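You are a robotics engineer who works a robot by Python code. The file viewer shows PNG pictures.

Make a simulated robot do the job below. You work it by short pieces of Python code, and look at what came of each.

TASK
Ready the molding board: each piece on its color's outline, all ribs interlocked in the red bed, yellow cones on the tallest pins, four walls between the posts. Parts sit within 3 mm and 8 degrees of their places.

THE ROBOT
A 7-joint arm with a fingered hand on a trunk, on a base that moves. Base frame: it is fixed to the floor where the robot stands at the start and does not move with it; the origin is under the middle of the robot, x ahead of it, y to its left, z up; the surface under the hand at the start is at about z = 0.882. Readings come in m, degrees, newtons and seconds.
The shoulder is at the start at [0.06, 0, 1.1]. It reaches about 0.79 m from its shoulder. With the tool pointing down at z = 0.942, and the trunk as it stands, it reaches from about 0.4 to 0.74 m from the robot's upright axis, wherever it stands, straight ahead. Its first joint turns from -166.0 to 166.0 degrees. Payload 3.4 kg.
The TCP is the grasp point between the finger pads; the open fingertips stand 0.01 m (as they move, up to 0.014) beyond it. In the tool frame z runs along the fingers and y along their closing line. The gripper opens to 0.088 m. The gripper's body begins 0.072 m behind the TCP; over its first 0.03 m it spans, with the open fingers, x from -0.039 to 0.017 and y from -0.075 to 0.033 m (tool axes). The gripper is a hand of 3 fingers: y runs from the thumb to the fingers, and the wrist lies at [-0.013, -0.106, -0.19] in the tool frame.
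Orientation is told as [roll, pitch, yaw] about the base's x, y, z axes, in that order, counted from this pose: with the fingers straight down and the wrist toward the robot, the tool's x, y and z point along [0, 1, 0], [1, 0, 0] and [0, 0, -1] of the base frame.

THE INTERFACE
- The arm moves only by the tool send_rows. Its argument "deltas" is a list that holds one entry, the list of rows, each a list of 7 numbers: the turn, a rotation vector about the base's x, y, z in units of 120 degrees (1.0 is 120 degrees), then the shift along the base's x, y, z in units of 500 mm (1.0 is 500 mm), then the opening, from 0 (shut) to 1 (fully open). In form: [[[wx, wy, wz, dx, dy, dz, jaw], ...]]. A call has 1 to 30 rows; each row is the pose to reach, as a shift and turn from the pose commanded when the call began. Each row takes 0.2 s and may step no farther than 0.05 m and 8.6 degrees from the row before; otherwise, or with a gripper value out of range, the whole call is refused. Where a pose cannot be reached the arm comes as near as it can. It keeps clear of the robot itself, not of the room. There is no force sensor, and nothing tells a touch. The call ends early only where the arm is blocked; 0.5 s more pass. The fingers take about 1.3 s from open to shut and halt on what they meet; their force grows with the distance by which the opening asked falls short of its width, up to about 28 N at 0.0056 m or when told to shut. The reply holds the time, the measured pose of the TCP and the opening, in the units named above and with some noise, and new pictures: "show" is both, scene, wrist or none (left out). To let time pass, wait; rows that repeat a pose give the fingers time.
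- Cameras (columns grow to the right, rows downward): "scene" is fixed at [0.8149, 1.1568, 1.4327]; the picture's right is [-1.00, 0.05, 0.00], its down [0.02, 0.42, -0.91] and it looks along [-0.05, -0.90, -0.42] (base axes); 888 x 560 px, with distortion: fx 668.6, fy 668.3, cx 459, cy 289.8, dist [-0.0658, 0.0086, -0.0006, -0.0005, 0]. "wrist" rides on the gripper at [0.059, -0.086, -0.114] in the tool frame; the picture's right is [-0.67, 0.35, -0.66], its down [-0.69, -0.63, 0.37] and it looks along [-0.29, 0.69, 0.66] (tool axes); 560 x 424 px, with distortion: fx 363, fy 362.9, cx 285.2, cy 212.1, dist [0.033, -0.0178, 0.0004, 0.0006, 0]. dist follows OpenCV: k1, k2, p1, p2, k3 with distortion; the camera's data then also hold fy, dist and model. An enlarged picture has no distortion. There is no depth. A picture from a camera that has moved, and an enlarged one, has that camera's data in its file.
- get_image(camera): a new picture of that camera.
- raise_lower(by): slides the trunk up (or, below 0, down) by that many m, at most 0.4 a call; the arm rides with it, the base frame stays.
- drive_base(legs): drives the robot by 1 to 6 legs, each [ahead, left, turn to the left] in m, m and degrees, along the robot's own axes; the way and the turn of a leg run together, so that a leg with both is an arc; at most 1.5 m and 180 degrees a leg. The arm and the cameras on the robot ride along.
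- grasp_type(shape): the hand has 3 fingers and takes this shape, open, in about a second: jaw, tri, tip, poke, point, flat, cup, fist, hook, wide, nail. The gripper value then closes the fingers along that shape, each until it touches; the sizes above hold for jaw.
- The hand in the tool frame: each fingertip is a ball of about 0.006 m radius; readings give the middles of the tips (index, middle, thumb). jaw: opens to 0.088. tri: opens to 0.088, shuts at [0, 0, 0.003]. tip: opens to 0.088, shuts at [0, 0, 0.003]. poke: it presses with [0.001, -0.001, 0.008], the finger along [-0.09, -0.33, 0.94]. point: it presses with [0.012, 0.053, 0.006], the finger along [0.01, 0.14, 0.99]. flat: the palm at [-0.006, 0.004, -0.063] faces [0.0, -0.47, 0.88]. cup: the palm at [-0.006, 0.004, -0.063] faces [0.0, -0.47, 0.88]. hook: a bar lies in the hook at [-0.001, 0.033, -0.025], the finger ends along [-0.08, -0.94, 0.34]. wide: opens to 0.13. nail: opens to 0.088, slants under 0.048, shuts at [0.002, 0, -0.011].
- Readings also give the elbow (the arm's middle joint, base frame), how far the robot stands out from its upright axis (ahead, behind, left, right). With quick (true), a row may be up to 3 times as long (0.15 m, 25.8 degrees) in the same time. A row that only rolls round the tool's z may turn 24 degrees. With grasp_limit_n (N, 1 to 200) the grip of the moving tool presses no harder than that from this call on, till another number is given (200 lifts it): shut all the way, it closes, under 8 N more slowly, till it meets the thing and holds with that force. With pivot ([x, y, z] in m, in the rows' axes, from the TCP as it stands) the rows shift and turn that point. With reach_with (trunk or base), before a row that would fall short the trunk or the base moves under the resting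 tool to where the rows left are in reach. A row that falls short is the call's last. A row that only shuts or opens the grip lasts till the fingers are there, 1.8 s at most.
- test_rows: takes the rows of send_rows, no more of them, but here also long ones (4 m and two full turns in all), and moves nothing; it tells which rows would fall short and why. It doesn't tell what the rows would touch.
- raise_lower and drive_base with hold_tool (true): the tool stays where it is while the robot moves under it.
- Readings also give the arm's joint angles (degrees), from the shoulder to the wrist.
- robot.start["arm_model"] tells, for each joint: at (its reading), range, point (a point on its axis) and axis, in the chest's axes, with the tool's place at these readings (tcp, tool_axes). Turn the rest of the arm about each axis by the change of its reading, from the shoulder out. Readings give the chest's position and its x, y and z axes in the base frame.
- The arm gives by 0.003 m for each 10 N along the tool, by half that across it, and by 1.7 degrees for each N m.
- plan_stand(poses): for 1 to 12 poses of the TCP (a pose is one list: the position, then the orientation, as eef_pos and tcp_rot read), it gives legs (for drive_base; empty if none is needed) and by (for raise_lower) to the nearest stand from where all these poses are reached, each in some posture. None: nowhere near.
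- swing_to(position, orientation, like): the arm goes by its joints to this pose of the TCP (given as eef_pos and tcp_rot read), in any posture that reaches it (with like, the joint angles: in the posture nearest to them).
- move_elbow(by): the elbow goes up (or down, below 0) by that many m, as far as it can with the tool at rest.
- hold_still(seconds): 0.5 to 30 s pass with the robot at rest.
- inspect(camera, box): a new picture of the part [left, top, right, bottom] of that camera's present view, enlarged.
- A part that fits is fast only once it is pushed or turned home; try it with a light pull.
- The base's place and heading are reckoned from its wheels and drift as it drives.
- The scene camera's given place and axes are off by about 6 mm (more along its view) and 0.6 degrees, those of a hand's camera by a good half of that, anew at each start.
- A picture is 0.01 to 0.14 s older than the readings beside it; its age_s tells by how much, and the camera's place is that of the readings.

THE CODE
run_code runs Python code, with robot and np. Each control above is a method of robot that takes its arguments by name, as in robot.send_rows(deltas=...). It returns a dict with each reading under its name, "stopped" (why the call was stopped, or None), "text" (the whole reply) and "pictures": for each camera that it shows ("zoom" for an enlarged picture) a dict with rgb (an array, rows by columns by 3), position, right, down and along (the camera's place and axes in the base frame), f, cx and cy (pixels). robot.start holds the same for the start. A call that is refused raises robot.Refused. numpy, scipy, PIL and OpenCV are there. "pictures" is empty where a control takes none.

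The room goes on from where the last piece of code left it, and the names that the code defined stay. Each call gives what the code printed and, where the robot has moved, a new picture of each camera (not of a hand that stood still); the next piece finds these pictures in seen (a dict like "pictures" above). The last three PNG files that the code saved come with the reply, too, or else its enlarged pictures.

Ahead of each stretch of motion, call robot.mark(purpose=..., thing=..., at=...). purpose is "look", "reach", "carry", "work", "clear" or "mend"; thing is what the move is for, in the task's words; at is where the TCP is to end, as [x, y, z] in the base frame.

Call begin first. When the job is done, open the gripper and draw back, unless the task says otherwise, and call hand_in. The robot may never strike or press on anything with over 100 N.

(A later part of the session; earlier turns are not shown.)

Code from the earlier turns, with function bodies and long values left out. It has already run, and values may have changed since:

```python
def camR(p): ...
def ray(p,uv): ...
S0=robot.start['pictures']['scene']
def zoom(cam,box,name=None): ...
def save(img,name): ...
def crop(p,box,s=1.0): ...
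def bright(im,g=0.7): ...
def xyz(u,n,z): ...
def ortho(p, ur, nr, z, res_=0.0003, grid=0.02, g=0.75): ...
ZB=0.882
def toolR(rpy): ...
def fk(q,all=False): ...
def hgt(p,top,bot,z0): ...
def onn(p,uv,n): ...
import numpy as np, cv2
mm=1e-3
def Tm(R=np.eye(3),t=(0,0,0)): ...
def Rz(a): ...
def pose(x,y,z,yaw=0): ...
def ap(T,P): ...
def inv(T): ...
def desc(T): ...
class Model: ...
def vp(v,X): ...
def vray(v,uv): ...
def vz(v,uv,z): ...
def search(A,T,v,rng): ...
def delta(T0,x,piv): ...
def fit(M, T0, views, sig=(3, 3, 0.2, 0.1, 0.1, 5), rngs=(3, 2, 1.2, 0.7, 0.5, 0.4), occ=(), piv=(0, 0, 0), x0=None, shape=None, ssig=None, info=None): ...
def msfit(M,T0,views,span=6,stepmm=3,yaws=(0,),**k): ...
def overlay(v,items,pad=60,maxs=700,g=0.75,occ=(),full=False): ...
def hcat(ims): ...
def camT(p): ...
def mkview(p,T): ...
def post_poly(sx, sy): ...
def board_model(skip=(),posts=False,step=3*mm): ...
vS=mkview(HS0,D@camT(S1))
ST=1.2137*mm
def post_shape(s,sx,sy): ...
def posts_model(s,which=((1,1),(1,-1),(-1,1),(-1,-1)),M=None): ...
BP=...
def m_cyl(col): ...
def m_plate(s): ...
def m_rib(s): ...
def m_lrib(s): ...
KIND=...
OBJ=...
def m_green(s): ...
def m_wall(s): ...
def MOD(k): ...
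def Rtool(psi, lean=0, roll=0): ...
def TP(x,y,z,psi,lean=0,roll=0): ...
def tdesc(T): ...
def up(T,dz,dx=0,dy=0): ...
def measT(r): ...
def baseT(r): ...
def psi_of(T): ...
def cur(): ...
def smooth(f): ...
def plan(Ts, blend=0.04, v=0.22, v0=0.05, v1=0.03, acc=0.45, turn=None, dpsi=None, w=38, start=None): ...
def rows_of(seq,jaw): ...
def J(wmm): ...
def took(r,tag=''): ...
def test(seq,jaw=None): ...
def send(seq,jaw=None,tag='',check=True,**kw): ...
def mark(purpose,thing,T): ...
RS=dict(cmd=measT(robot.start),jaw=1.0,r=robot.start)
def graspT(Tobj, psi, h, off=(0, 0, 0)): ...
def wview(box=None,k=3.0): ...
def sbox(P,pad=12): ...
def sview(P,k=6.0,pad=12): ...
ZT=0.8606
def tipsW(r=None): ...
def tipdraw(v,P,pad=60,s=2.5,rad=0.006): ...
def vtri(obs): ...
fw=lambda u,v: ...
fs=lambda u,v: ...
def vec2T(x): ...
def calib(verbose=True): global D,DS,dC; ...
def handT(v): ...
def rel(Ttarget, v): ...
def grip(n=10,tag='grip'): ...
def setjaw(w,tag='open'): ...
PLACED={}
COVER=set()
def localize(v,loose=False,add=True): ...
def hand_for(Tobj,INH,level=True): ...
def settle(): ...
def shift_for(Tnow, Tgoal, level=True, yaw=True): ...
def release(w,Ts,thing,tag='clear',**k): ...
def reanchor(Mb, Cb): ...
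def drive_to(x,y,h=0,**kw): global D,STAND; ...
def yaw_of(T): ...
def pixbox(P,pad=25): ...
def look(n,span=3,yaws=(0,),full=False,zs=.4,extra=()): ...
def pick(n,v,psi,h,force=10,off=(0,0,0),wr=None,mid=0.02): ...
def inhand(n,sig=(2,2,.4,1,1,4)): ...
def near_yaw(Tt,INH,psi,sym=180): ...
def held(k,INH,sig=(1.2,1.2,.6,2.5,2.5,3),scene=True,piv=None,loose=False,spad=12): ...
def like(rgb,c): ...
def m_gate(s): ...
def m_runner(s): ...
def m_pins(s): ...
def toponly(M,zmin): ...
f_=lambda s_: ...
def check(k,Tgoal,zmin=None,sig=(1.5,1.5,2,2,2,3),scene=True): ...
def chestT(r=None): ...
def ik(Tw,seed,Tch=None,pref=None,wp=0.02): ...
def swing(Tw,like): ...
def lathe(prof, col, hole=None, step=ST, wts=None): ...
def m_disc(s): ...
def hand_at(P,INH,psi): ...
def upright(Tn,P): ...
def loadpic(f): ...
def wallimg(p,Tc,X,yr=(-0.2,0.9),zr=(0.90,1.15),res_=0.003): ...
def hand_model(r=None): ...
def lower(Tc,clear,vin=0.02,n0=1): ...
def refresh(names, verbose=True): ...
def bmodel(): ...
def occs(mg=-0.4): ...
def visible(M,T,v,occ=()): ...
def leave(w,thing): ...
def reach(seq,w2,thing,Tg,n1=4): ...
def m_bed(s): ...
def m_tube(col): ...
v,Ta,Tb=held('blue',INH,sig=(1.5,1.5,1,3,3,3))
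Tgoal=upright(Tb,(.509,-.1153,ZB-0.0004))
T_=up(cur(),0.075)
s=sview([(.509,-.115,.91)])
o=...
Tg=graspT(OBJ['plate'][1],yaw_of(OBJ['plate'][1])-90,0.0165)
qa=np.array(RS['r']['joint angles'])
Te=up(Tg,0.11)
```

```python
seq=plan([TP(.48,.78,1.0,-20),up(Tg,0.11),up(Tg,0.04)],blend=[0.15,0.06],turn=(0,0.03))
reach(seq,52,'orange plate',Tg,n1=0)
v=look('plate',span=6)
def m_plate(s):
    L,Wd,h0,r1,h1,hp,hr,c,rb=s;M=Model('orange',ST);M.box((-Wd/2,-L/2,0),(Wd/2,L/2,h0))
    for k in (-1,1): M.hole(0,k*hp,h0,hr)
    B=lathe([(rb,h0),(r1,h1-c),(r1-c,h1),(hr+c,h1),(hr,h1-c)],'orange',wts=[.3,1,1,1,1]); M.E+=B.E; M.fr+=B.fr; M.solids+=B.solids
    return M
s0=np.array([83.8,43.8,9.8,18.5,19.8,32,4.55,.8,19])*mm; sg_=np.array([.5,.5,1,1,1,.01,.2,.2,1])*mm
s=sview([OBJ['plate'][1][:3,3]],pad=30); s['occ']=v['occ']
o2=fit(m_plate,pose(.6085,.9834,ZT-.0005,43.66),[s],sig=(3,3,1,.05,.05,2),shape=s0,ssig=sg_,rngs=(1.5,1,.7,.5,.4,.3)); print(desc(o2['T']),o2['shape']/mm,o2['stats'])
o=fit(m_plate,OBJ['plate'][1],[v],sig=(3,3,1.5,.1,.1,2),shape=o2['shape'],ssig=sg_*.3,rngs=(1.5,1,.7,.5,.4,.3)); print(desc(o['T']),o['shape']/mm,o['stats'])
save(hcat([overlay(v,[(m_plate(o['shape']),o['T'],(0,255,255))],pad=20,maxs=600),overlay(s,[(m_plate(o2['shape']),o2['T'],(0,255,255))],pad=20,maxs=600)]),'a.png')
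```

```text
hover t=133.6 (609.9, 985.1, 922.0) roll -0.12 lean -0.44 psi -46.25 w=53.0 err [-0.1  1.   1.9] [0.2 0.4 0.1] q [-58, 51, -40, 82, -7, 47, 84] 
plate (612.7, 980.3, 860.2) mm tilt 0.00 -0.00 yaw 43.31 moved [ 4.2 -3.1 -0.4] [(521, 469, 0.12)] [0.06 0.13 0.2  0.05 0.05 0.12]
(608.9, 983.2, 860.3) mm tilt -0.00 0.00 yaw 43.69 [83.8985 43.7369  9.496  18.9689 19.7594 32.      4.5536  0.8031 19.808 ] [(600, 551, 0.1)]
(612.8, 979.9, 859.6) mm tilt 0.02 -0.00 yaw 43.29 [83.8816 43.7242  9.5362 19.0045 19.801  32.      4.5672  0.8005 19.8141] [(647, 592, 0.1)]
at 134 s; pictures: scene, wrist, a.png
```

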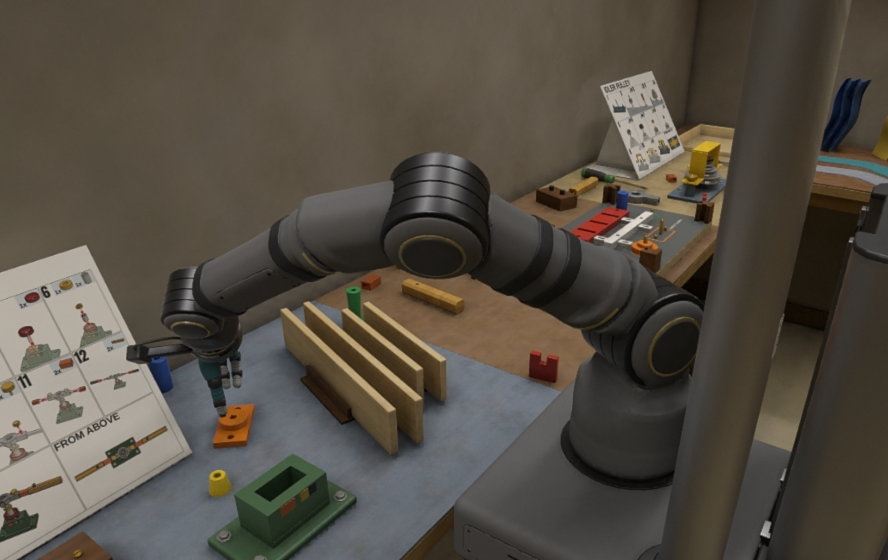

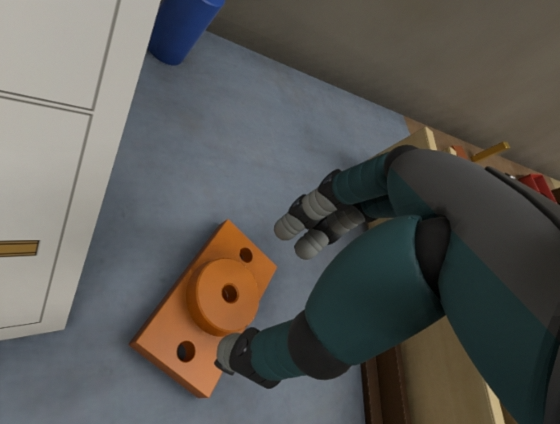

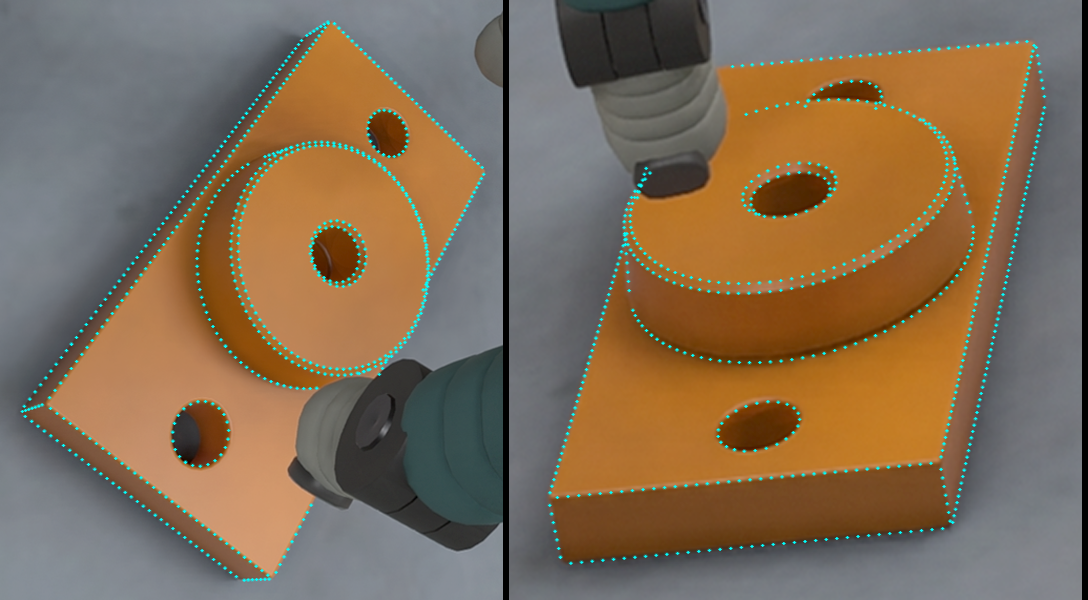

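```python
KIND['plate']=[m_plate,np.array([83.9,43.73,9.53,19,19.8,32,4.56,.8,19.8])*mm]; OBJ['plate'][1]=o['T']; v_plate=v
INH=pick('plate',v,yaw_of(OBJ['plate'][1])-90,0.0158,15,wr=(25,40),mid=0.02)
s=sview([cur()[:3,3]])
save(hcat([RS['ingrip'],bright(crop(s,[200,100,700,460])['rgb'])]),'a.png')
```

```text
down t=134.7 (616.1, 978.7, 880.0) roll -0.12 lean -0.24 psi -46.75 w=53.1 err [0.5 0.4 2. ] [0.1 0.3 0.1] q [-56, 57, -39, 80, -6, 43, 86] 
grip t=135.7 (616.7, 978.7, 880.4) roll 0.08 lean -0.04 psi -46.75 w=42.5 err [1.2 0.4 2.4] [ 0.1 -0.   0.1] q [-56, 57, -39, 81, -6, 43, 86] 
  tips [[4.7, 29.3, 4.4], [-9.2, 24.1, 3.4], [-0.1, -27.5, 2.2]]
Traceback (most recent call last):
  File "code68", line 3, in <module>
    INH=pick('plate',v,yaw_of(OBJ['plate'][1])-90,0.0158,15,wr=(25,40),mid=0.02)
  File "code31", line 6, in pick
    if wr: assert wr[0]<r['width']*1000<wr[1]
                  ^^^^^^^^^^^^^^^^^^^^^^^^^^^
AssertionError
at 136 s; pictures: scene, wrist
```

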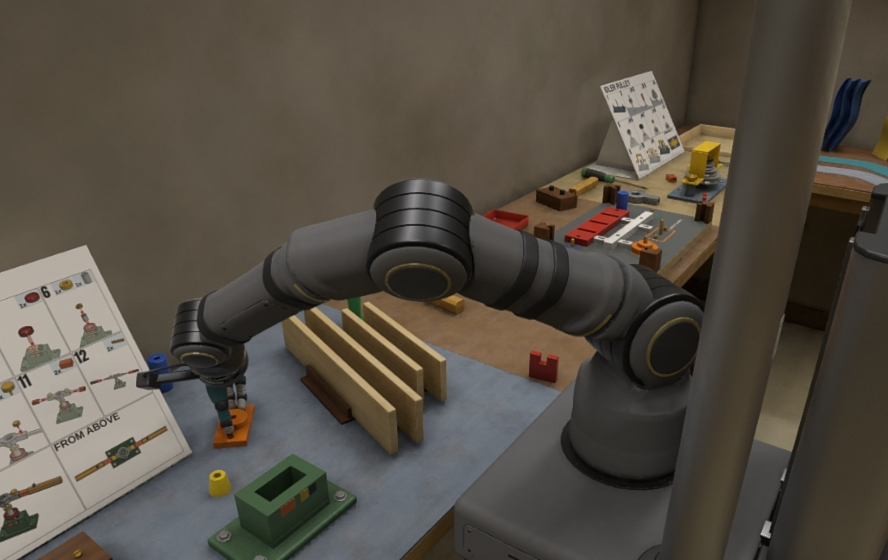

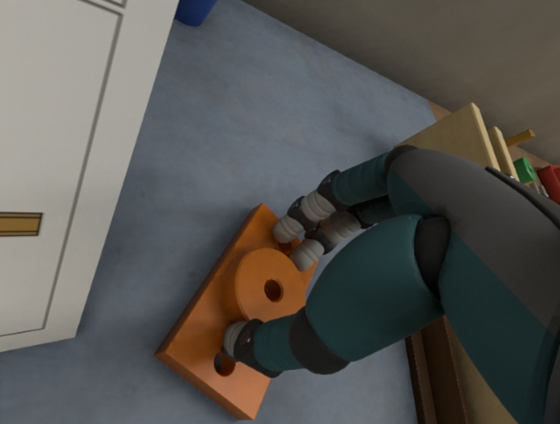

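```python
INH=inhand('plate',sig=(3,3,3,.5,.5,2))
s=sview([cur()[:3,3]])
vg=wview([190,190,350,390],k=3)
save(hcat([bright(crop(s,[200,100,700,460],1.4)['rgb']),bright(vg['rgb'])]),'a.png')
```

```text
in hand (614.5, 978.6, 858.8) mm tilt 0.14 -0.01 yaw 43.25 [(467, 449, 0.07)] | (-2.0, -1.9, 19.6) mm tilt 179.97 -0.18 yaw 0.12
at 136 s; pictures: a.png
```

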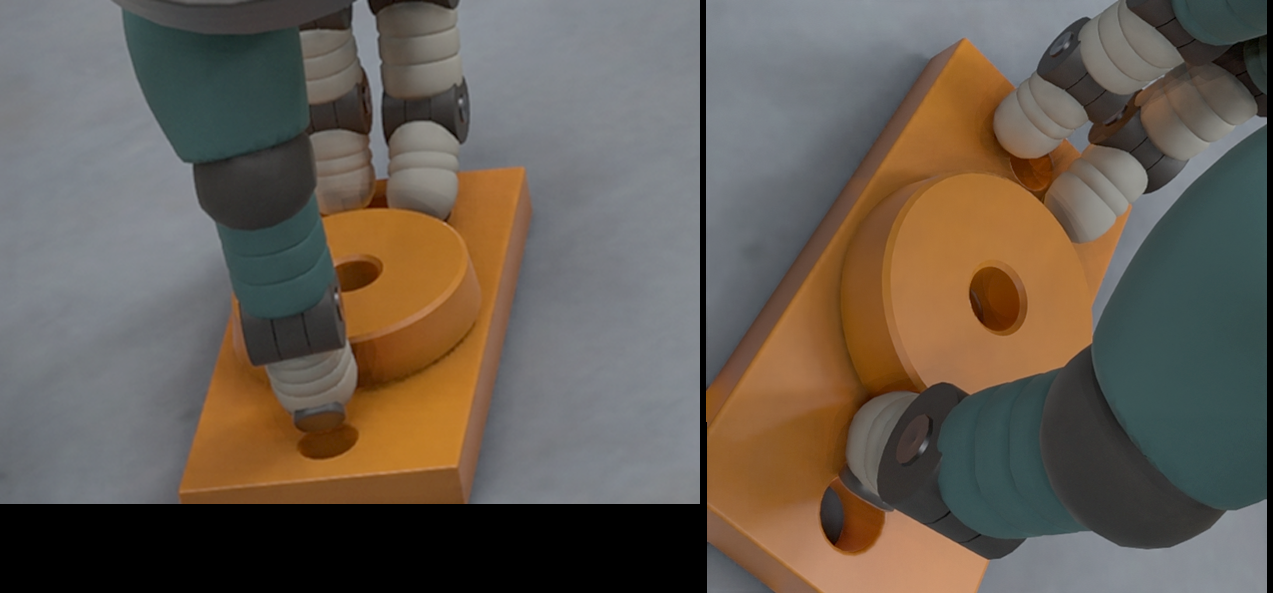

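```python
mark('mend','orange plate',up(cur(),0.0014))
r=send([up(cur(),0.0014)],0.0,tag='raise',grasp_limit_n=15); print(np.round(np.array(r['fingertips'])*1000,1).tolist())
INH=inhand('plate',sig=(3,3,3,.5,.5,2))
save(RS['ingrip'],'a.png')
```

```text
raise t=136.6 (615.3, 978.5, 880.0) roll -0.12 lean -0.24 psi -46.75 w=33.0 err [-0.2  0.2  0.6] [0.1 0.3 0.1] q [-56, 57, -39, 81, -6, 43, 86] 
[[4.7, 22.7, 2.9], [-9.9, 22.4, 3.5], [0.8, -20.6, 2.2]]
in hand (614.2, 981.2, 864.5) mm tilt -0.12 0.01 yaw 42.88 [(457, 262, 0.15)] | (-0.3, -2.7, 15.0) mm tilt 179.51 -0.16 yaw 0.48
at 137 s; pictures: scene, wrist, a.png
```

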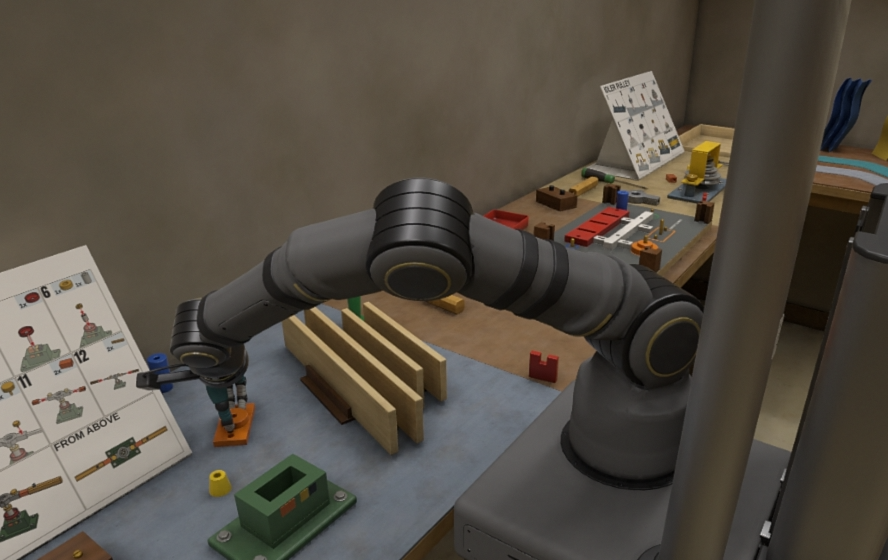

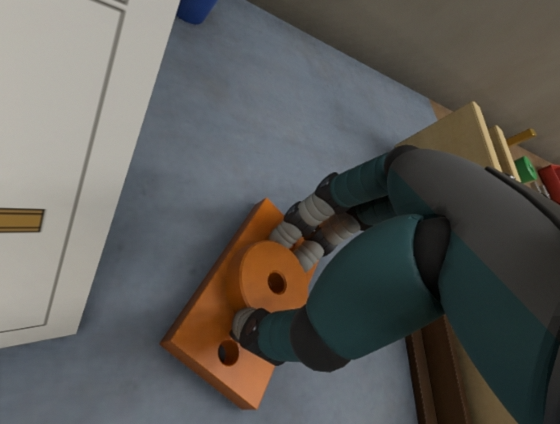

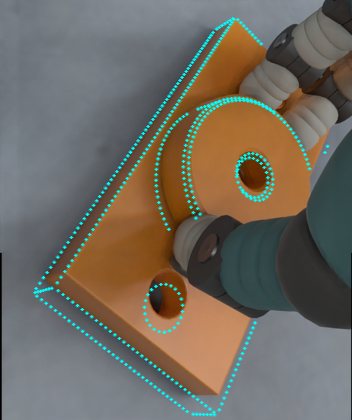

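```python
def inhand(n,sig=(3,3,.8,1.5,1.5,4),span=3):
    k,T=OBJ[n]; M=MOD(k); settle()
    vg=wview(pixbox(ap(T,M.all(np.array([0,0,1.]))[:,:3]),15)); vg['occ']=[(hand_model(),handT(vg),1*mm)]
    s=list(sig)
    if k in('blue','cone','disc','green'): s[5]=.001
    o=msfit(M,T,[vg],span=span,stepmm=3,sig=s); I=inv(handT(vg))@o['T']; print('in hand',desc(o['T']),o['stats'],'|',desc(I))
    RS['ingrip']=overlay(vg,[(M,o['T'],(0,255,255))],pad=60,maxs=420); return I
INH=inhand('plate',sig=(5,5,1.5,1.5,1.5,3),span=6)
s=sview([cur()[:3,3]])
save(hcat([RS['ingrip'],bright(crop(s,[200,100,700,460])['rgb'])]),'a.png')
```

```text
in hand (616.4, 976.9, 860.2) mm tilt 0.16 -0.09 yaw 42.79 [(449, 435, 0.07)] | (-1.7, 1.9, 19.3) mm tilt 179.79 -0.06 yaw 0.57
at 137 s; pictures: a.png
```

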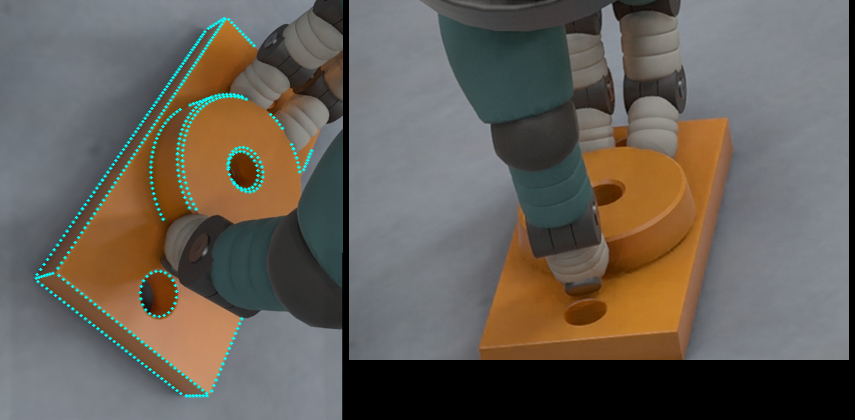

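```python
Tt=near_yaw(pose(.375,-.030,ZB,0),INH,-90); Th=hand_for(Tt,INH); print(tdesc(Th))
mark('carry','orange plate to its orange outline',Th)
send(plan([up(cur(),0.115)],v0=0.03,v1=0.08),tag='lift')
drive_to(0.06,0.335)
send(plan([up(Th,0.095),up(Th,0.044)],blend=0.045,turn=(0,0.05)),tag='carry')
v,Ta,Tb=held('plate',INH,sig=(2,2,1.5,3,3,3),loose=6)
```

```text
(376.7, -28.1, 901.3) roll 0.00 lean -0.00 psi -89.43
lift t=138.2 (614.3, 979.4, 996.2) roll -0.12 lean -0.34 psi -46.75 w=31.5 err [-1.3  1.1  1.8] [0.2 0.3 0.1] q [-58, 44, -42, 79, -9, 55, 79] 
drive t=141.3 (614.7, 507.3, 996.0) roll 0.08 lean -0.34 psi -46.95 w=30.5 err [-0.4  0.2  0.5] [0.3 0.2 0.2] q [-58, 44, -42, 78, -9, 55, 79] 
  base (62.4, 335.1, 0.6) mm tilt 0.02 0.04 yaw 0.05
carry t=145.1 (376.4, -26.8, 947.0) roll 0.06 lean -0.52 psi -88.95 w=30.5 err [-0.2  1.3  1.7] [ 0.5 -0.1  0.5] q [1, 28, -52, 118, -11, 17, 55] 
board fix [ 5.78 -1.91  0.66] [-0.07 -0.08  0.48] [(1076, 770, 0.1)] sd [0.14 0.1  0.21 0.09 0.1  0.05]
dC [ 0.25 -1.45 -2.21] [ 0.21 -0.15 -0.15] z 0.62 D (11.5, -8.7, 0.6) mm tilt 0.04 0.03 yaw 39.53 last res [-0.    0.   -0.67  0.06  0.08 -0.   -0.39  0.91 -0.31]
wrist (382.3, -30.5, 924.7) mm tilt 1.11 0.40 yaw 0.95 [(445, 421, 0.08)] [0.09 0.11 0.21 0.24 0.27 0.14] shift [ 0.2  0.4 -0.6]
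both  (382.3, -30.5, 924.7) mm tilt 1.00 0.34 yaw 1.03 [(447, 418, 0.08), (466, 403, 0.18)] [0.04 0.06 0.05 0.09 0.15 0.09]
at 145 s; pictures: scene, wrist, a.png
```

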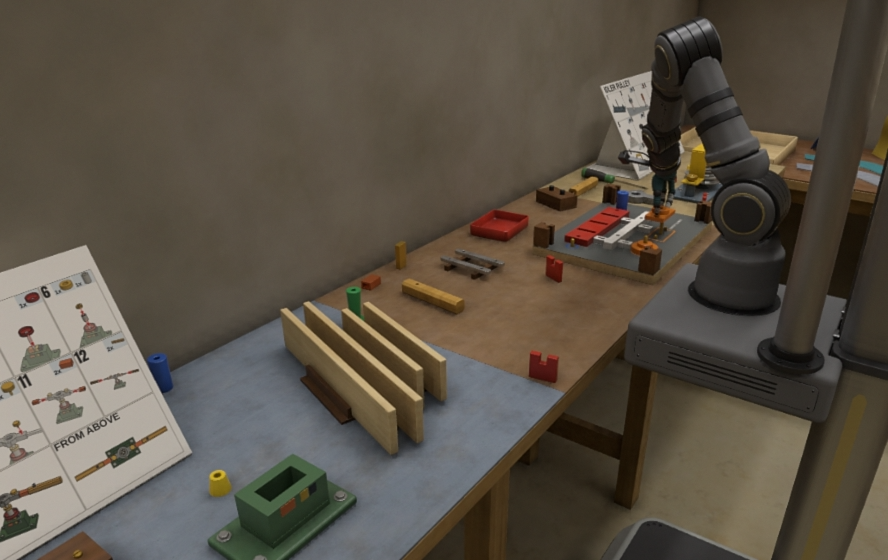

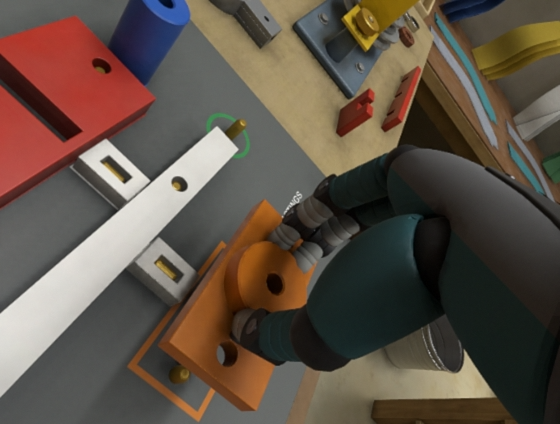

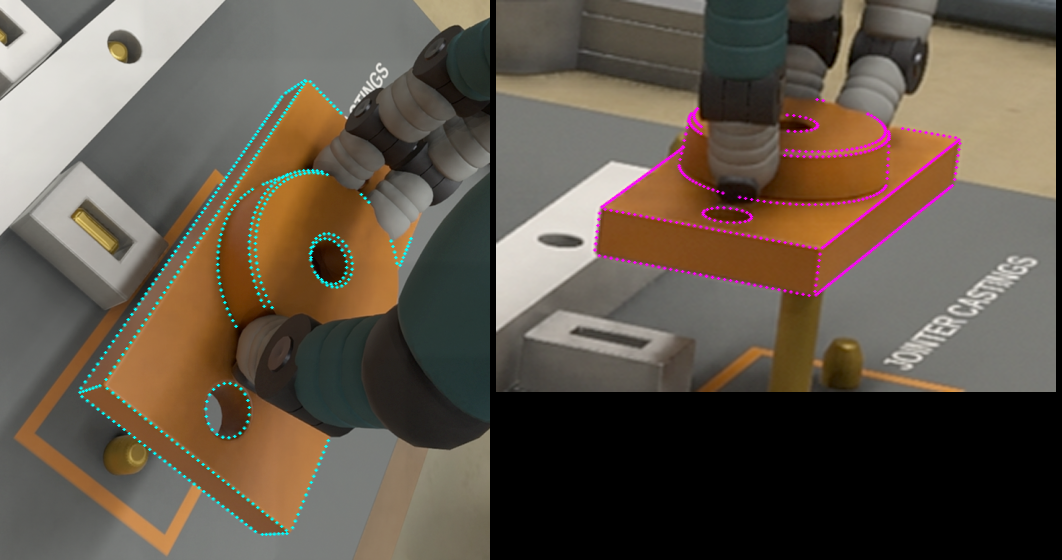

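```python
Tgoal=pose(.3747,-.030,ZB-0.0001,yaw_of(Tt))
lower(shift_for(Tb,Tgoal,level=False),0.0385,vin=0.026,n0=3)
Tf=check('plate',up(Tgoal,.0005),0.008)
```

```text
lower t=148.3 (375.3, -30.4, 903.0) roll 0.46 lean 0.59 psi -89.47 w=30.5 err [ 0.6 -1.2  0.5] [ 0.4 -0.1  0.5] q [2, 35, -50, 120, -8, 9, 58] 
board fix [0.32 0.32 0.59] [ 0.02 -0.05  0.1 ] [(899, 631, 0.1)] sd [0.09 0.12 0.25 0.09 0.12 0.06]
dC [ 0.27 -1.46 -2.22] [ 0.21 -0.15 -0.15] z 0.62 D (11.7, -8.9, 0.6) mm tilt 0.03 0.03 yaw 39.58 last res [-0.19 -0.16 -0.55 -0.02  0.05 -0.05 -0.39  0.91 -0.33]
check (375.5, -30.5, 882.2) mm tilt -0.01 -0.16 yaw -0.37 [(290, 280, 0.08), (325, 284, 0.18)] [0.06 0.08 0.06 0.11 0.17 0.11]
at 148 s; pictures: scene, wrist, a.png
```

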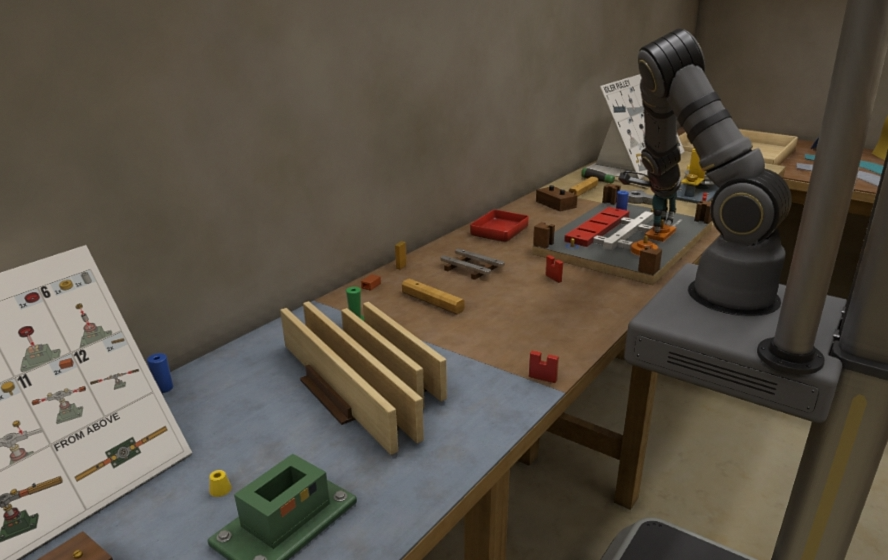

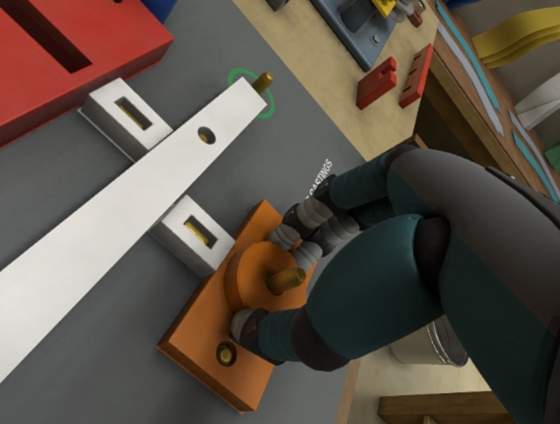

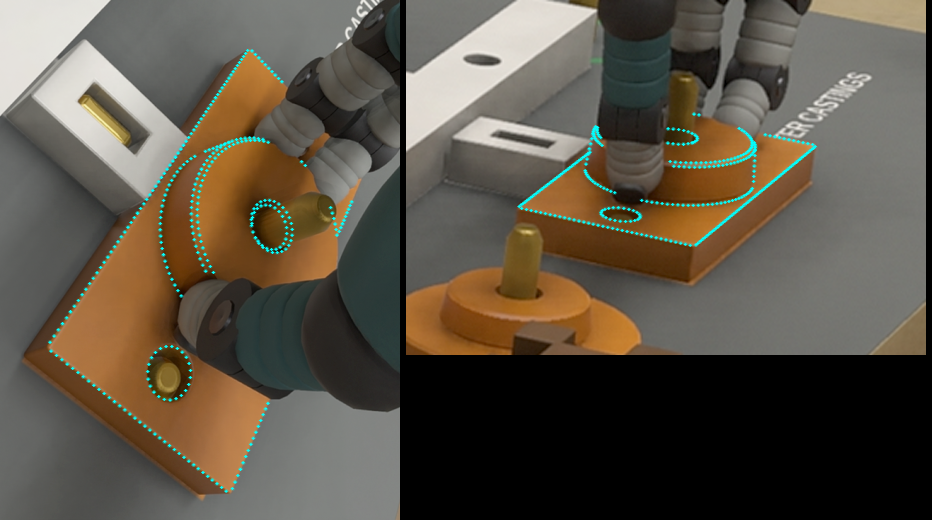

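```python
PLACED['plate']=('plate',pose(Tf[0,3],Tf[1,3],Tf[2,3],yaw_of(Tf))); COVER.add('plate')
def m_green(s):
    rb,rbt,hb,r0,r1,H,hr,c=s
    return lathe([(rb,c),(rbt,hb-c),(rbt-c,hb),(r0,hb),(r1,H-c),(r1-c,H),(hr+c,H),(hr,H-c)],'green',wts=[.6,1,1,.3,1,1,1,1])
KIND['green']=[m_green,np.array([18,17.9,10,9,13,70,4.55,.8])*mm]; OBJ['green'][1]=pose(.6776,.6651,ZT-.0004)
Tg=graspT(OBJ['green'][1],28,0.053)
leave(46,'orange plate')
T_=up(cur(),0.085); T_[:3,:3]=Rtool(psi_of(cur()))
seq=plan([T_,up(Tg,0.075),up(Tg,0.036)],blend=[0.05,0.04],turn=(0.05,0.03)); assert test(seq+plan([Tg],start=seq[-1]))
reach(seq,40,'green piece',Tg)
v=look('green',span=3)
s=sview([OBJ['green'][1][:3,3]+[0,0,.035]],pad=25); s['occ']=v['occ']
sg_=np.array([.5,.5,2,1,1,1.5,.1,.1])*mm
o=fit(m_green,OBJ['green'][1],[v],sig=(3,3,.5,.05,.05,.001),shape=KIND['green'][1],ssig=sg_,rngs=(1.5,1,.7,.5,.4,.3)); print(desc(o['T']),o['shape']/mm,o['stats'])
save(overlay(v,[(m_green(o['shape']),o['T'],(255,0,255))],pad=30,maxs=600),'a.png')
```

```text
open t=149.7 (375.4, -29.7, 902.7) roll 0.46 lean 0.49 psi -89.42 w=46.3 err [ 0.6 -0.7  0.1] [ 0.5 -0.1  0.5] q [2, 35, -50, 120, -8, 9, 58] 
hover t=155.4 (678.7, 667.1, 953.2) roll 0.03 lean -0.43 psi 28.18 w=40.4 err [1.3 0.5 1. ] [-0.2  0.4  0.2] q [-32, 57, -5, 52, 4, 34, 1] 
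green (679.2, 664.8, 860.1) mm tilt 0.00 -0.00 yaw -0.00 moved [ 1.6 -0.3 -0.1] [(443, 315, 0.17)] [0.19 0.07 0.26 0.05 0.05 0.  ]
(679.3, 664.8, 860.1) mm tilt 0.00 -0.00 yaw -0.00 [18.0501 17.9521 11.712   9.447  12.9519 69.848   4.5567  0.7931] [(446, 380, 0.11)]
at 155 s; pictures: scene, wrist, a.png
```

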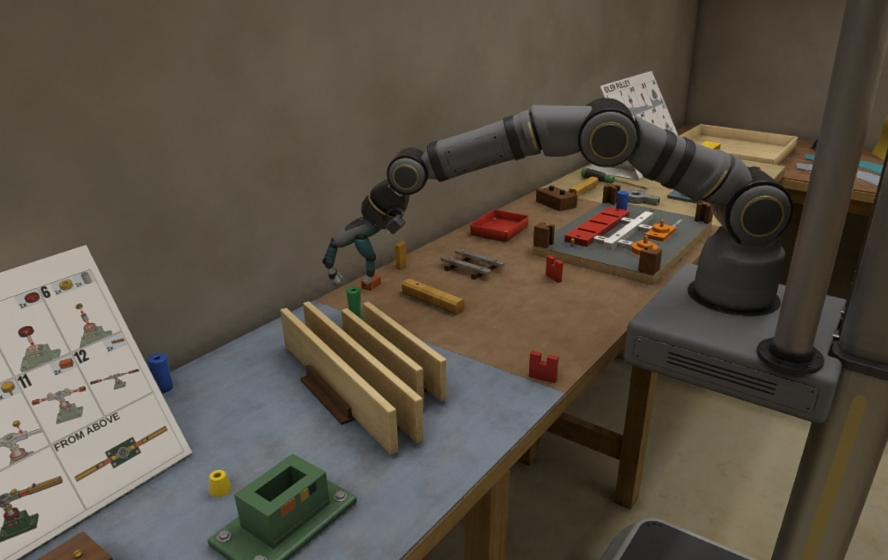

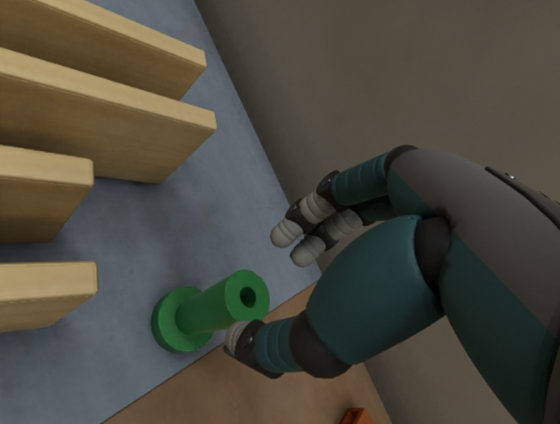

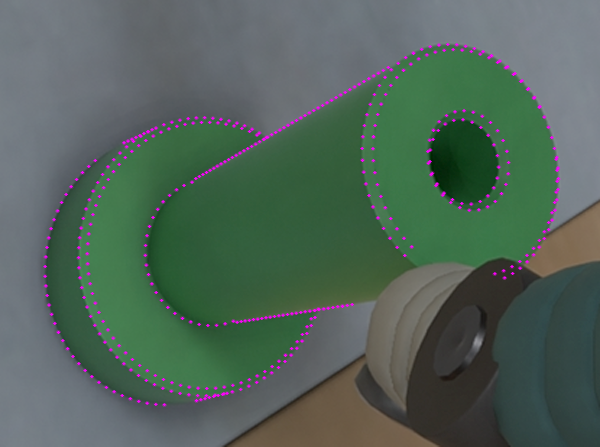

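```python
KIND['green'][1]=np.array([18,17.95,11.8,9.45,12.95,69.9,4.55,.8])*mm; OBJ['green'][1]=o['T']; v_green=v
INH=pick('green',v,28,0.053,12,wr=(12,28),mid=0.024)
Th=hand_at((.439,-.142,ZB),INH,-45); print(tdesc(Th))
mark('carry','green piece to its green outline',Th)
send(plan([up(cur(),0.10),up(Th,0.075),up(Th,0.0255)],blend=0.045,turn=(0.05,0.04)),tag='carry')
v,Ta,Tb=held('green',INH,sig=(1.5,1.5,1,3,3,3))
```

```text
down t=156.4 (677.9, 666.4, 915.9) roll 0.03 lean -0.43 psi 28.18 w=40.4 err [-1.5  0.  -1. ] [-0.2  0.4  0.3] q [-32, 61, -5, 52, 4, 31, 0] 
grip t=158.0 (677.9, 666.4, 916.0) roll 0.03 lean -0.43 psi 28.18 w=17.5 err [-1.6 -0.1 -0.9] [-0.2  0.4  0.3] q [-32, 61, -5, 52, 4, 31, 0] 
  tips [[4.7, 13.5, 2.3], [-10.1, 14.0, 3.5], [0.9, -14.8, 2.1]]
in hand (678.0, 666.0, 860.3) mm tilt 0.46 1.50 yaw 0.01 [(371, 324, 0.09)] | (-1.6, -0.5, 55.6) mm tilt -179.45 -0.96 yaw 118.18
(440.5, -141.3, 937.6) roll 0.00 lean -0.00 psi -45.00
carry t=164.2 (438.8, -141.3, 963.6) roll -0.12 lean -0.44 psi -44.62 w=15.1 err [-1.6 -0.1  0.5] [0.2 0.4 0.4] q [45, 40, -22, 83, 46, 30, -48] 
board fix [-0.33 -0.28 -0.03] [-0.03 -0.07  0.08] [(820, 686, 0.1)] sd [0.13 0.13 0.21 0.1  0.09 0.05]
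dC [ 0.27 -1.36 -2.25] [ 0.23 -0.16 -0.16] z 0.62 D (11.6, -9.0, 0.6) mm tilt 0.03 0.02 yaw 39.58 last res [ 0.16  0.15  0.    0.03  0.07 -0.06 -0.41  0.85 -0.31]
wrist (439.0, -143.1, 907.4) mm tilt 0.54 1.16 yaw -72.85 [(365, 334, 0.09)] [0.1  0.3  0.35 0.19 0.11 0.  ] shift [-0.8 -0.6 -0. ]
both  (439.0, -143.1, 907.5) mm tilt 0.54 1.11 yaw -72.85 [(365, 338, 0.1), (350, 237, 0.26)] [0.06 0.12 0.1  0.12 0.09 0.  ]
at 164 s; pictures: scene, wrist, a.png
```

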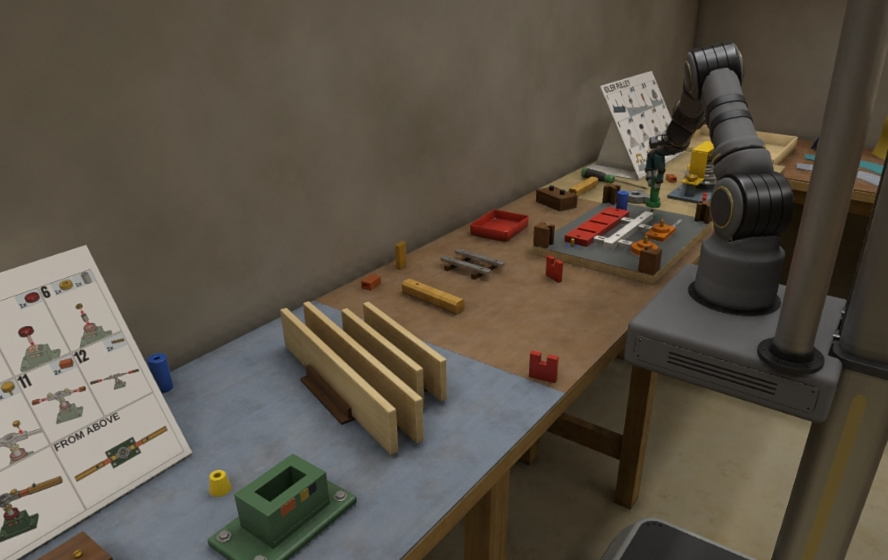

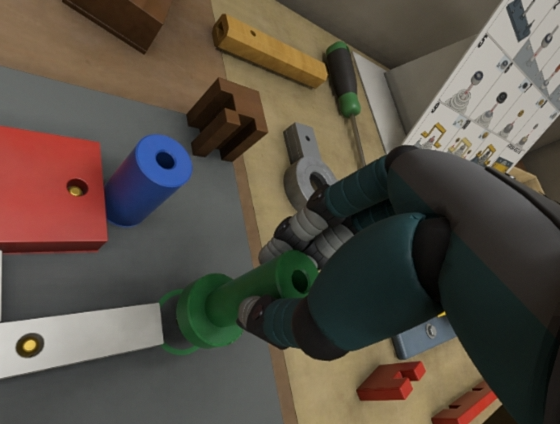

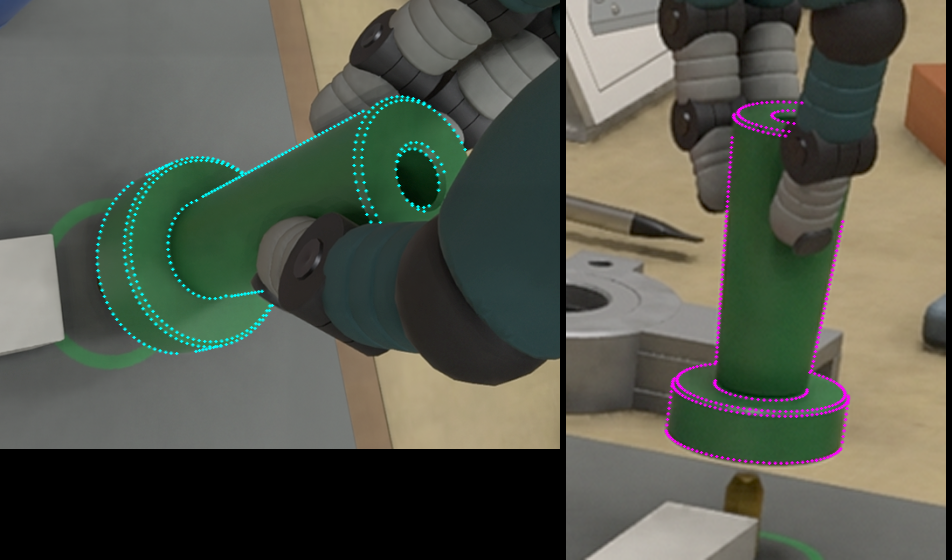

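```python
Tgoal=upright(Tb,(.439,-.1423,ZB-0.0004))
lower(shift_for(Tb,Tgoal,level=False),0.021,vin=0.02,n0=2)
def check(k,Tgoal,zmin=None,sig=(1.5,1.5,2,2,2,3),scene=True):
    M=MOD(k); settle(); v=wview(); localize(v)
    if zmin: M=toponly(M,zmin)
    vs=[v]; s_=list(sig)
    if k in('blue','cone','disc','green'): s_[5]=.001
    if scene: s=sview(ap(Tgoal,M.all(np.array([0,0,1.]))[:,:3])); s['occ']=v['occ']; vs.append(s); RS['s']=s
    oc=occs()+[(BP,np.eye(4),0)]
    os_=[fit(M,Tgoal,vs,sig=s_,piv=(0,0,0),rngs=r_,occ=oc,x0=[dx*mm,dy*mm,dz*mm,0,0,0]) for dx,dy,dz,r_ in [(0,0,0,(1.5,1.2,.8,.5,.4)),(0,0,0,(.6,.5,.4)),(0,0,.8,(.6,.5,.4)),(.6,0,0,(.6,.5,.4)),(-.6,0,0,(.6,.5,.4)),(0,.6,0,(.6,.5,.4)),(0,-.6,0,(.6,.5,.4))]]
    o=max(os_,key=lambda o:o['score']); print('check',desc(o['T']),o['stats'],np.round(o['sd'],2))
    save(hcat([overlay(q,[(M,o['T'],(0,255,255))],pad=70,maxs=480,occ=oc) for q in vs]),'a.png'); RS['v']=v
    return o['T']
Tf=check('green',up(Tgoal,.0004))
E=zoom('scene',[60,230,260,470]); vE=mkview(E,vS['T'])
def ony(v,uv,Y): d=vray(v,uv); o=v['T'][:3,3]; return o+d*((Y-o[1])/d[:,1])[:,None]
dd=ray(S0,[(87,246),(191,453)])@camR(S0).T@vS['T'][:3,:3].T; o_=vS['T'][:3,3]
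print(o_+dd[1]*(ZT+.002-o_[2])/dd[1][2], o_+dd[0]*(1.053-o_[1])/dd[0][1])
```

```text
lower t=166.2 (440.5, -139.0, 939.1) roll -1.02 lean 0.37 psi -44.72 w=15.5 err [-0.   0.5  2. ] [0.2 0.3 0.3] q [46, 41, -19, 86, 49, 24, -52] 
board fix [0.54 0.29 0.23] [-0.06 -0.06  0.04] [(804, 639, 0.1)] sd [0.12 0.11 0.26 0.1  0.11 0.05]
dC [ 0.29 -1.43 -2.23] [ 0.22 -0.15 -0.15] z 0.59 D (11.7, -9.2, 0.6) mm tilt 0.03 0.02 yaw 39.61 last res [-0.37 -0.18 -0.25  0.06  0.06 -0.02 -0.41  0.9  -0.34]
check (439.1, -141.3, 882.2) mm tilt -0.44 -0.09 yaw -72.85 [(334, 302, 0.09), (284, 179, 0.27)] [0.07 0.15 0.1  0.13 0.09 0.  ]
[0.6101 1.0538 0.8626] [0.7566 1.053  1.1232]
at 166 s; pictures: scene, wrist, a.png
```

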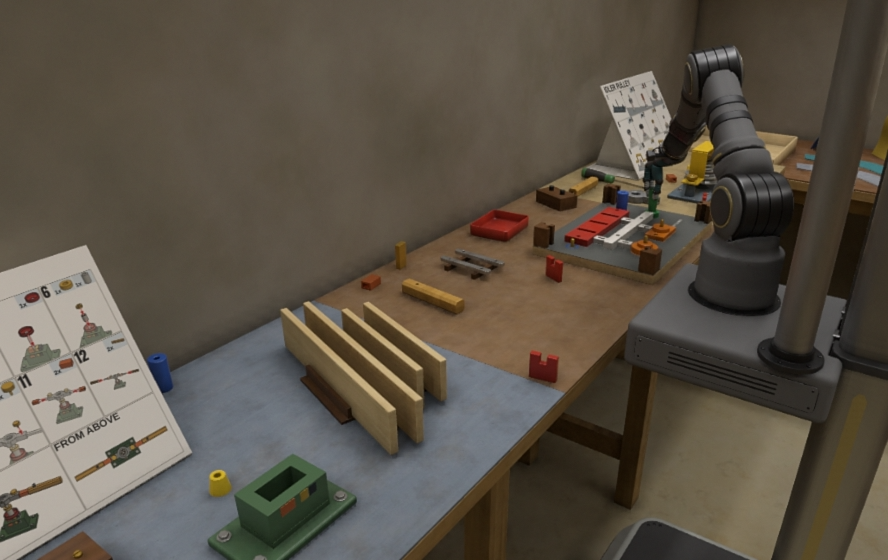

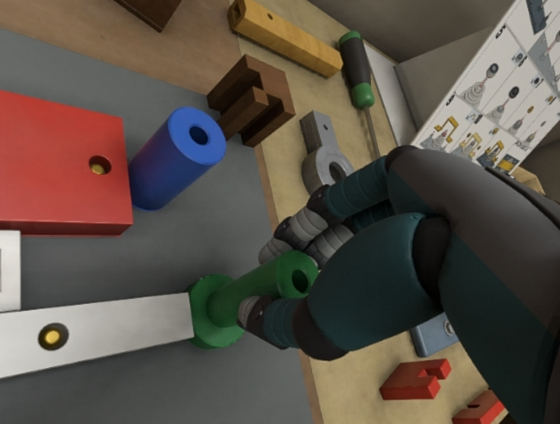

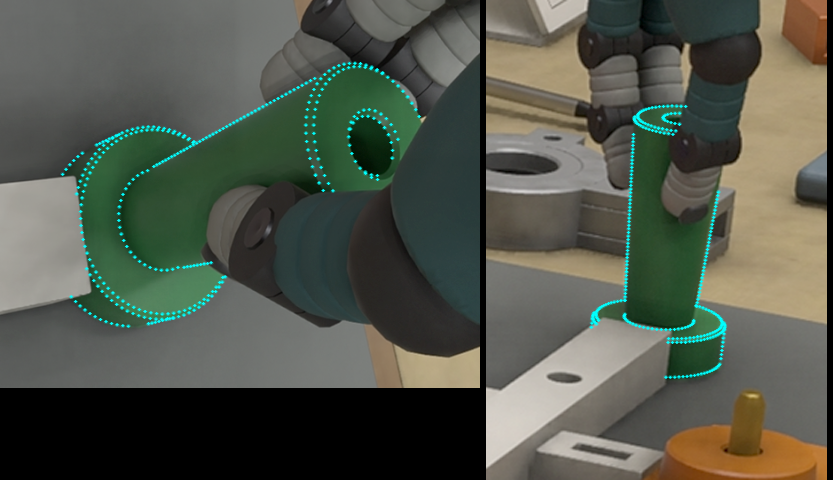

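```python
PLACED['green']=('green',pose(Tf[0,3],Tf[1,3],ZB)); COVER.add('green')
T_=up(cur(),0.07); T_[:3,:3]=Rtool(psi_of(cur()))
release(40,[T_],'green piece',v0=0.04,v1=0.08,turn=(0.03,0))
OBJ['blue2'][1]=pose(.7794,.9852,ZT-.0004)
s=sview([OBJ['blue2'][1][:3,3]+[0,0,.03]],pad=25)
o=msfit(MOD('blue'),OBJ['blue2'][1],[s],span=3,sig=(5,5,.05,.01,.01,.001)); print(desc(o['T']),o['stats']); OBJ['blue2'][1]=o['T']
Tg=graspT(OBJ['blue2'][1],16,0.040)
mark('reach','blue cylinder',Tg)
drive_to(0.063,0.89)
seq=plan([up(Tg,0.09,-0.02,-0.02),up(Tg,0.036)],blend=0.05,turn=(0,0.05)); assert test(seq+plan([Tg],start=seq[-1]))
send(seq,J(40),tag='hover')
v=look('blue2',span=6)
```

```text
clear t=168.6 (440.2, -139.0, 1008.8) roll -0.12 lean -0.33 psi -44.59 w=39.6 err [-0.5  0.3  1.7] [0.1 0.3 0.4] q [42, 36, -26, 81, 42, 35, -42] 
(779.7, 985.2, 860.2) mm tilt -0.00 0.00 yaw -0.00 [(277, 188, 0.17)]
drive t=171.9 (434.2, 421.5, 1007.9) roll -0.32 lean -0.43 psi -44.99 w=39.6 err [-0.8  0.7 -0.1] [0.1 0.5 0.3] q [42, 36, -26, 81, 42, 35, -42] 
  base (57.4, 896.8, 0.6) mm tilt 0.00 0.04 yaw -0.19
hover t=176.0 (778.5, 989.0, 938.8) roll -0.38 lean -0.33 psi 16.11 w=39.0 err [-1.3  2.2 -0.4] [-0.5  0.2  0.1] q [-9, 69, -12, 34, 23, 42, -20] 
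blue2 (777.5, 978.2, 859.9) mm tilt 0.00 -0.01 yaw -0.00 moved [-2.2 -7.  -0.3] [(199, 184, 0.1)] [0.24 0.11 0.32 0.05 0.05 0.  ]
at 176 s; pictures: scene, wrist, a.png
```

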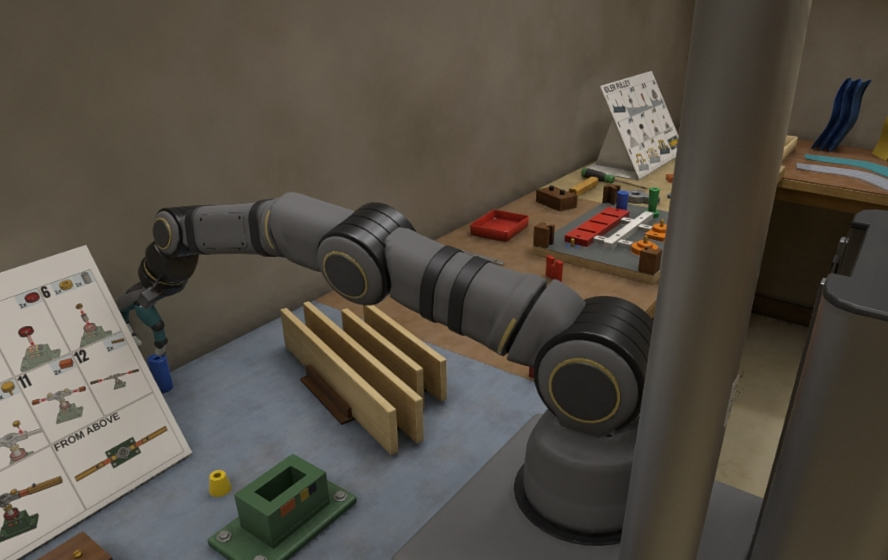

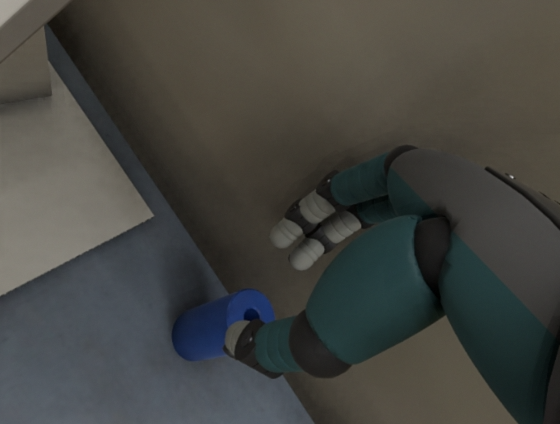

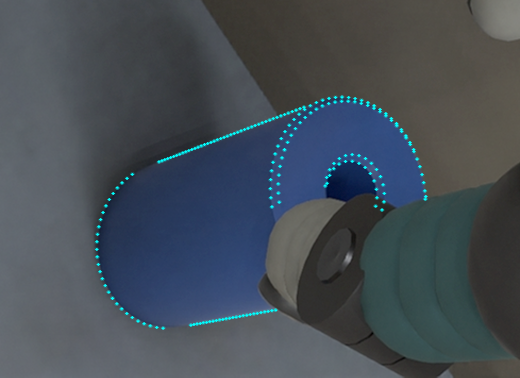

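```python
INH=pick('blue2',v,16,0.040,12,wr=(15,30),mid=0.029)
Th=hand_at((.509,.155,ZB),INH,-40); print(tdesc(Th))
mark('carry','blue cylinder to its blue outline',Th)
C_=cur(); T_=up(C_,0.10,-0.09,-0.05); T_[:3,:3]=Rtool(5)
send(plan([up(C_,0.10,-0.01,-0.005),T_],blend=0.045,v0=0.03,v1=0.08,turn=(0.05,0)),tag='lift')
drive_to(0.052,0.33)
send(plan([up(Th,0.08),up(Th,0.028)],blend=0.035,turn=(0,0.04)),tag='carry')
v,Ta,Tb=held('blue',INH,sig=(1.5,1.5,1,3,3,3),loose=9)
```

```text
down t=178.1 (776.8, 977.2, 904.0) roll -0.28 lean -0.43 psi 16.11 w=40.3 err [-0.9  0.3 -0.7] [-0.4  0.3  0.2] q [-8, 70, -10, 39, 24, 37, -24] 
grip t=179.6 (776.7, 977.4, 903.9) roll -0.28 lean -0.53 psi 16.11 w=22.4 err [-1.   0.4 -0.8] [-0.4  0.4  0.2] q [-8, 70, -10, 39, 24, 37, -24] 
  tips [[4.9, 17.6, 3.0], [-9.4, 15.7, 3.4], [-0.4, -18.2, 2.4]]
in hand (777.1, 979.5, 859.9) mm tilt 0.17 0.10 yaw 0.00 [(206, 196, 0.06)] | (0.1, 1.0, 43.9) mm tilt -179.48 0.40 yaw 106.14
(508.1, 155.6, 925.9) roll 0.00 lean -0.00 psi -40.00
lift t=181.3 (686.9, 925.9, 1003.7) roll -0.19 lean -0.44 psi 5.21 w=21.0 err [-0.7 -1.  -1. ] [-0.2  0.4  0.2] q [-12, 34, -15, 83, 21, 29, -18] 
drive t=184.8 (673.6, 365.9, 1004.2) roll -0.09 lean -0.74 psi 4.61 w=19.7 err [-0.   0.3  1.8] [-0.1  0.7  0.3] q [-12, 34, -15, 83, 21, 29, -18] 
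  base (42.7, 342.9, 0.6) mm tilt 0.00 0.04 yaw -0.69
carry t=187.4 (509.2, 154.0, 955.8) roll -0.32 lean -0.63 psi -39.69 w=20.2 err [ 1.  -1.6  1.9] [0.2 0.7 0.3] q [-19, 19, -43, 121, 6, 10, 14] 
board fix [ 9.21  6.   -0.06] [0.08 0.01 0.61] [(994, 228, 0.17)] sd [0.36 0.28 0.55 0.1  0.17 0.1 ]
dC [ 0.3  -1.43 -2.23] [ 0.22 -0.16 -0.15] z 0.59 D (22.7, -8.3, 0.6) mm tilt 0.03 0.02 yaw 40.22 last res [ 0.   -0.    0.08 -0.08 -0.01  0.   -0.41  0.91 -0.34]
wrist (518.7, 162.1, 911.7) mm tilt -0.72 1.27 yaw -55.27 [(204, 181, 0.06)] [0.14 0.34 0.41 0.25 0.19 0.  ] shift [ 0.4 -0.8 -0. ]
both  (518.7, 162.1, 911.7) mm tilt -0.72 1.28 yaw -55.27 [(204, 181, 0.06), (184, 25, 0.4)] [0.12 0.29 0.34 0.25 0.19 0.  ]
at 187 s; pictures: scene, wrist, a.png
```

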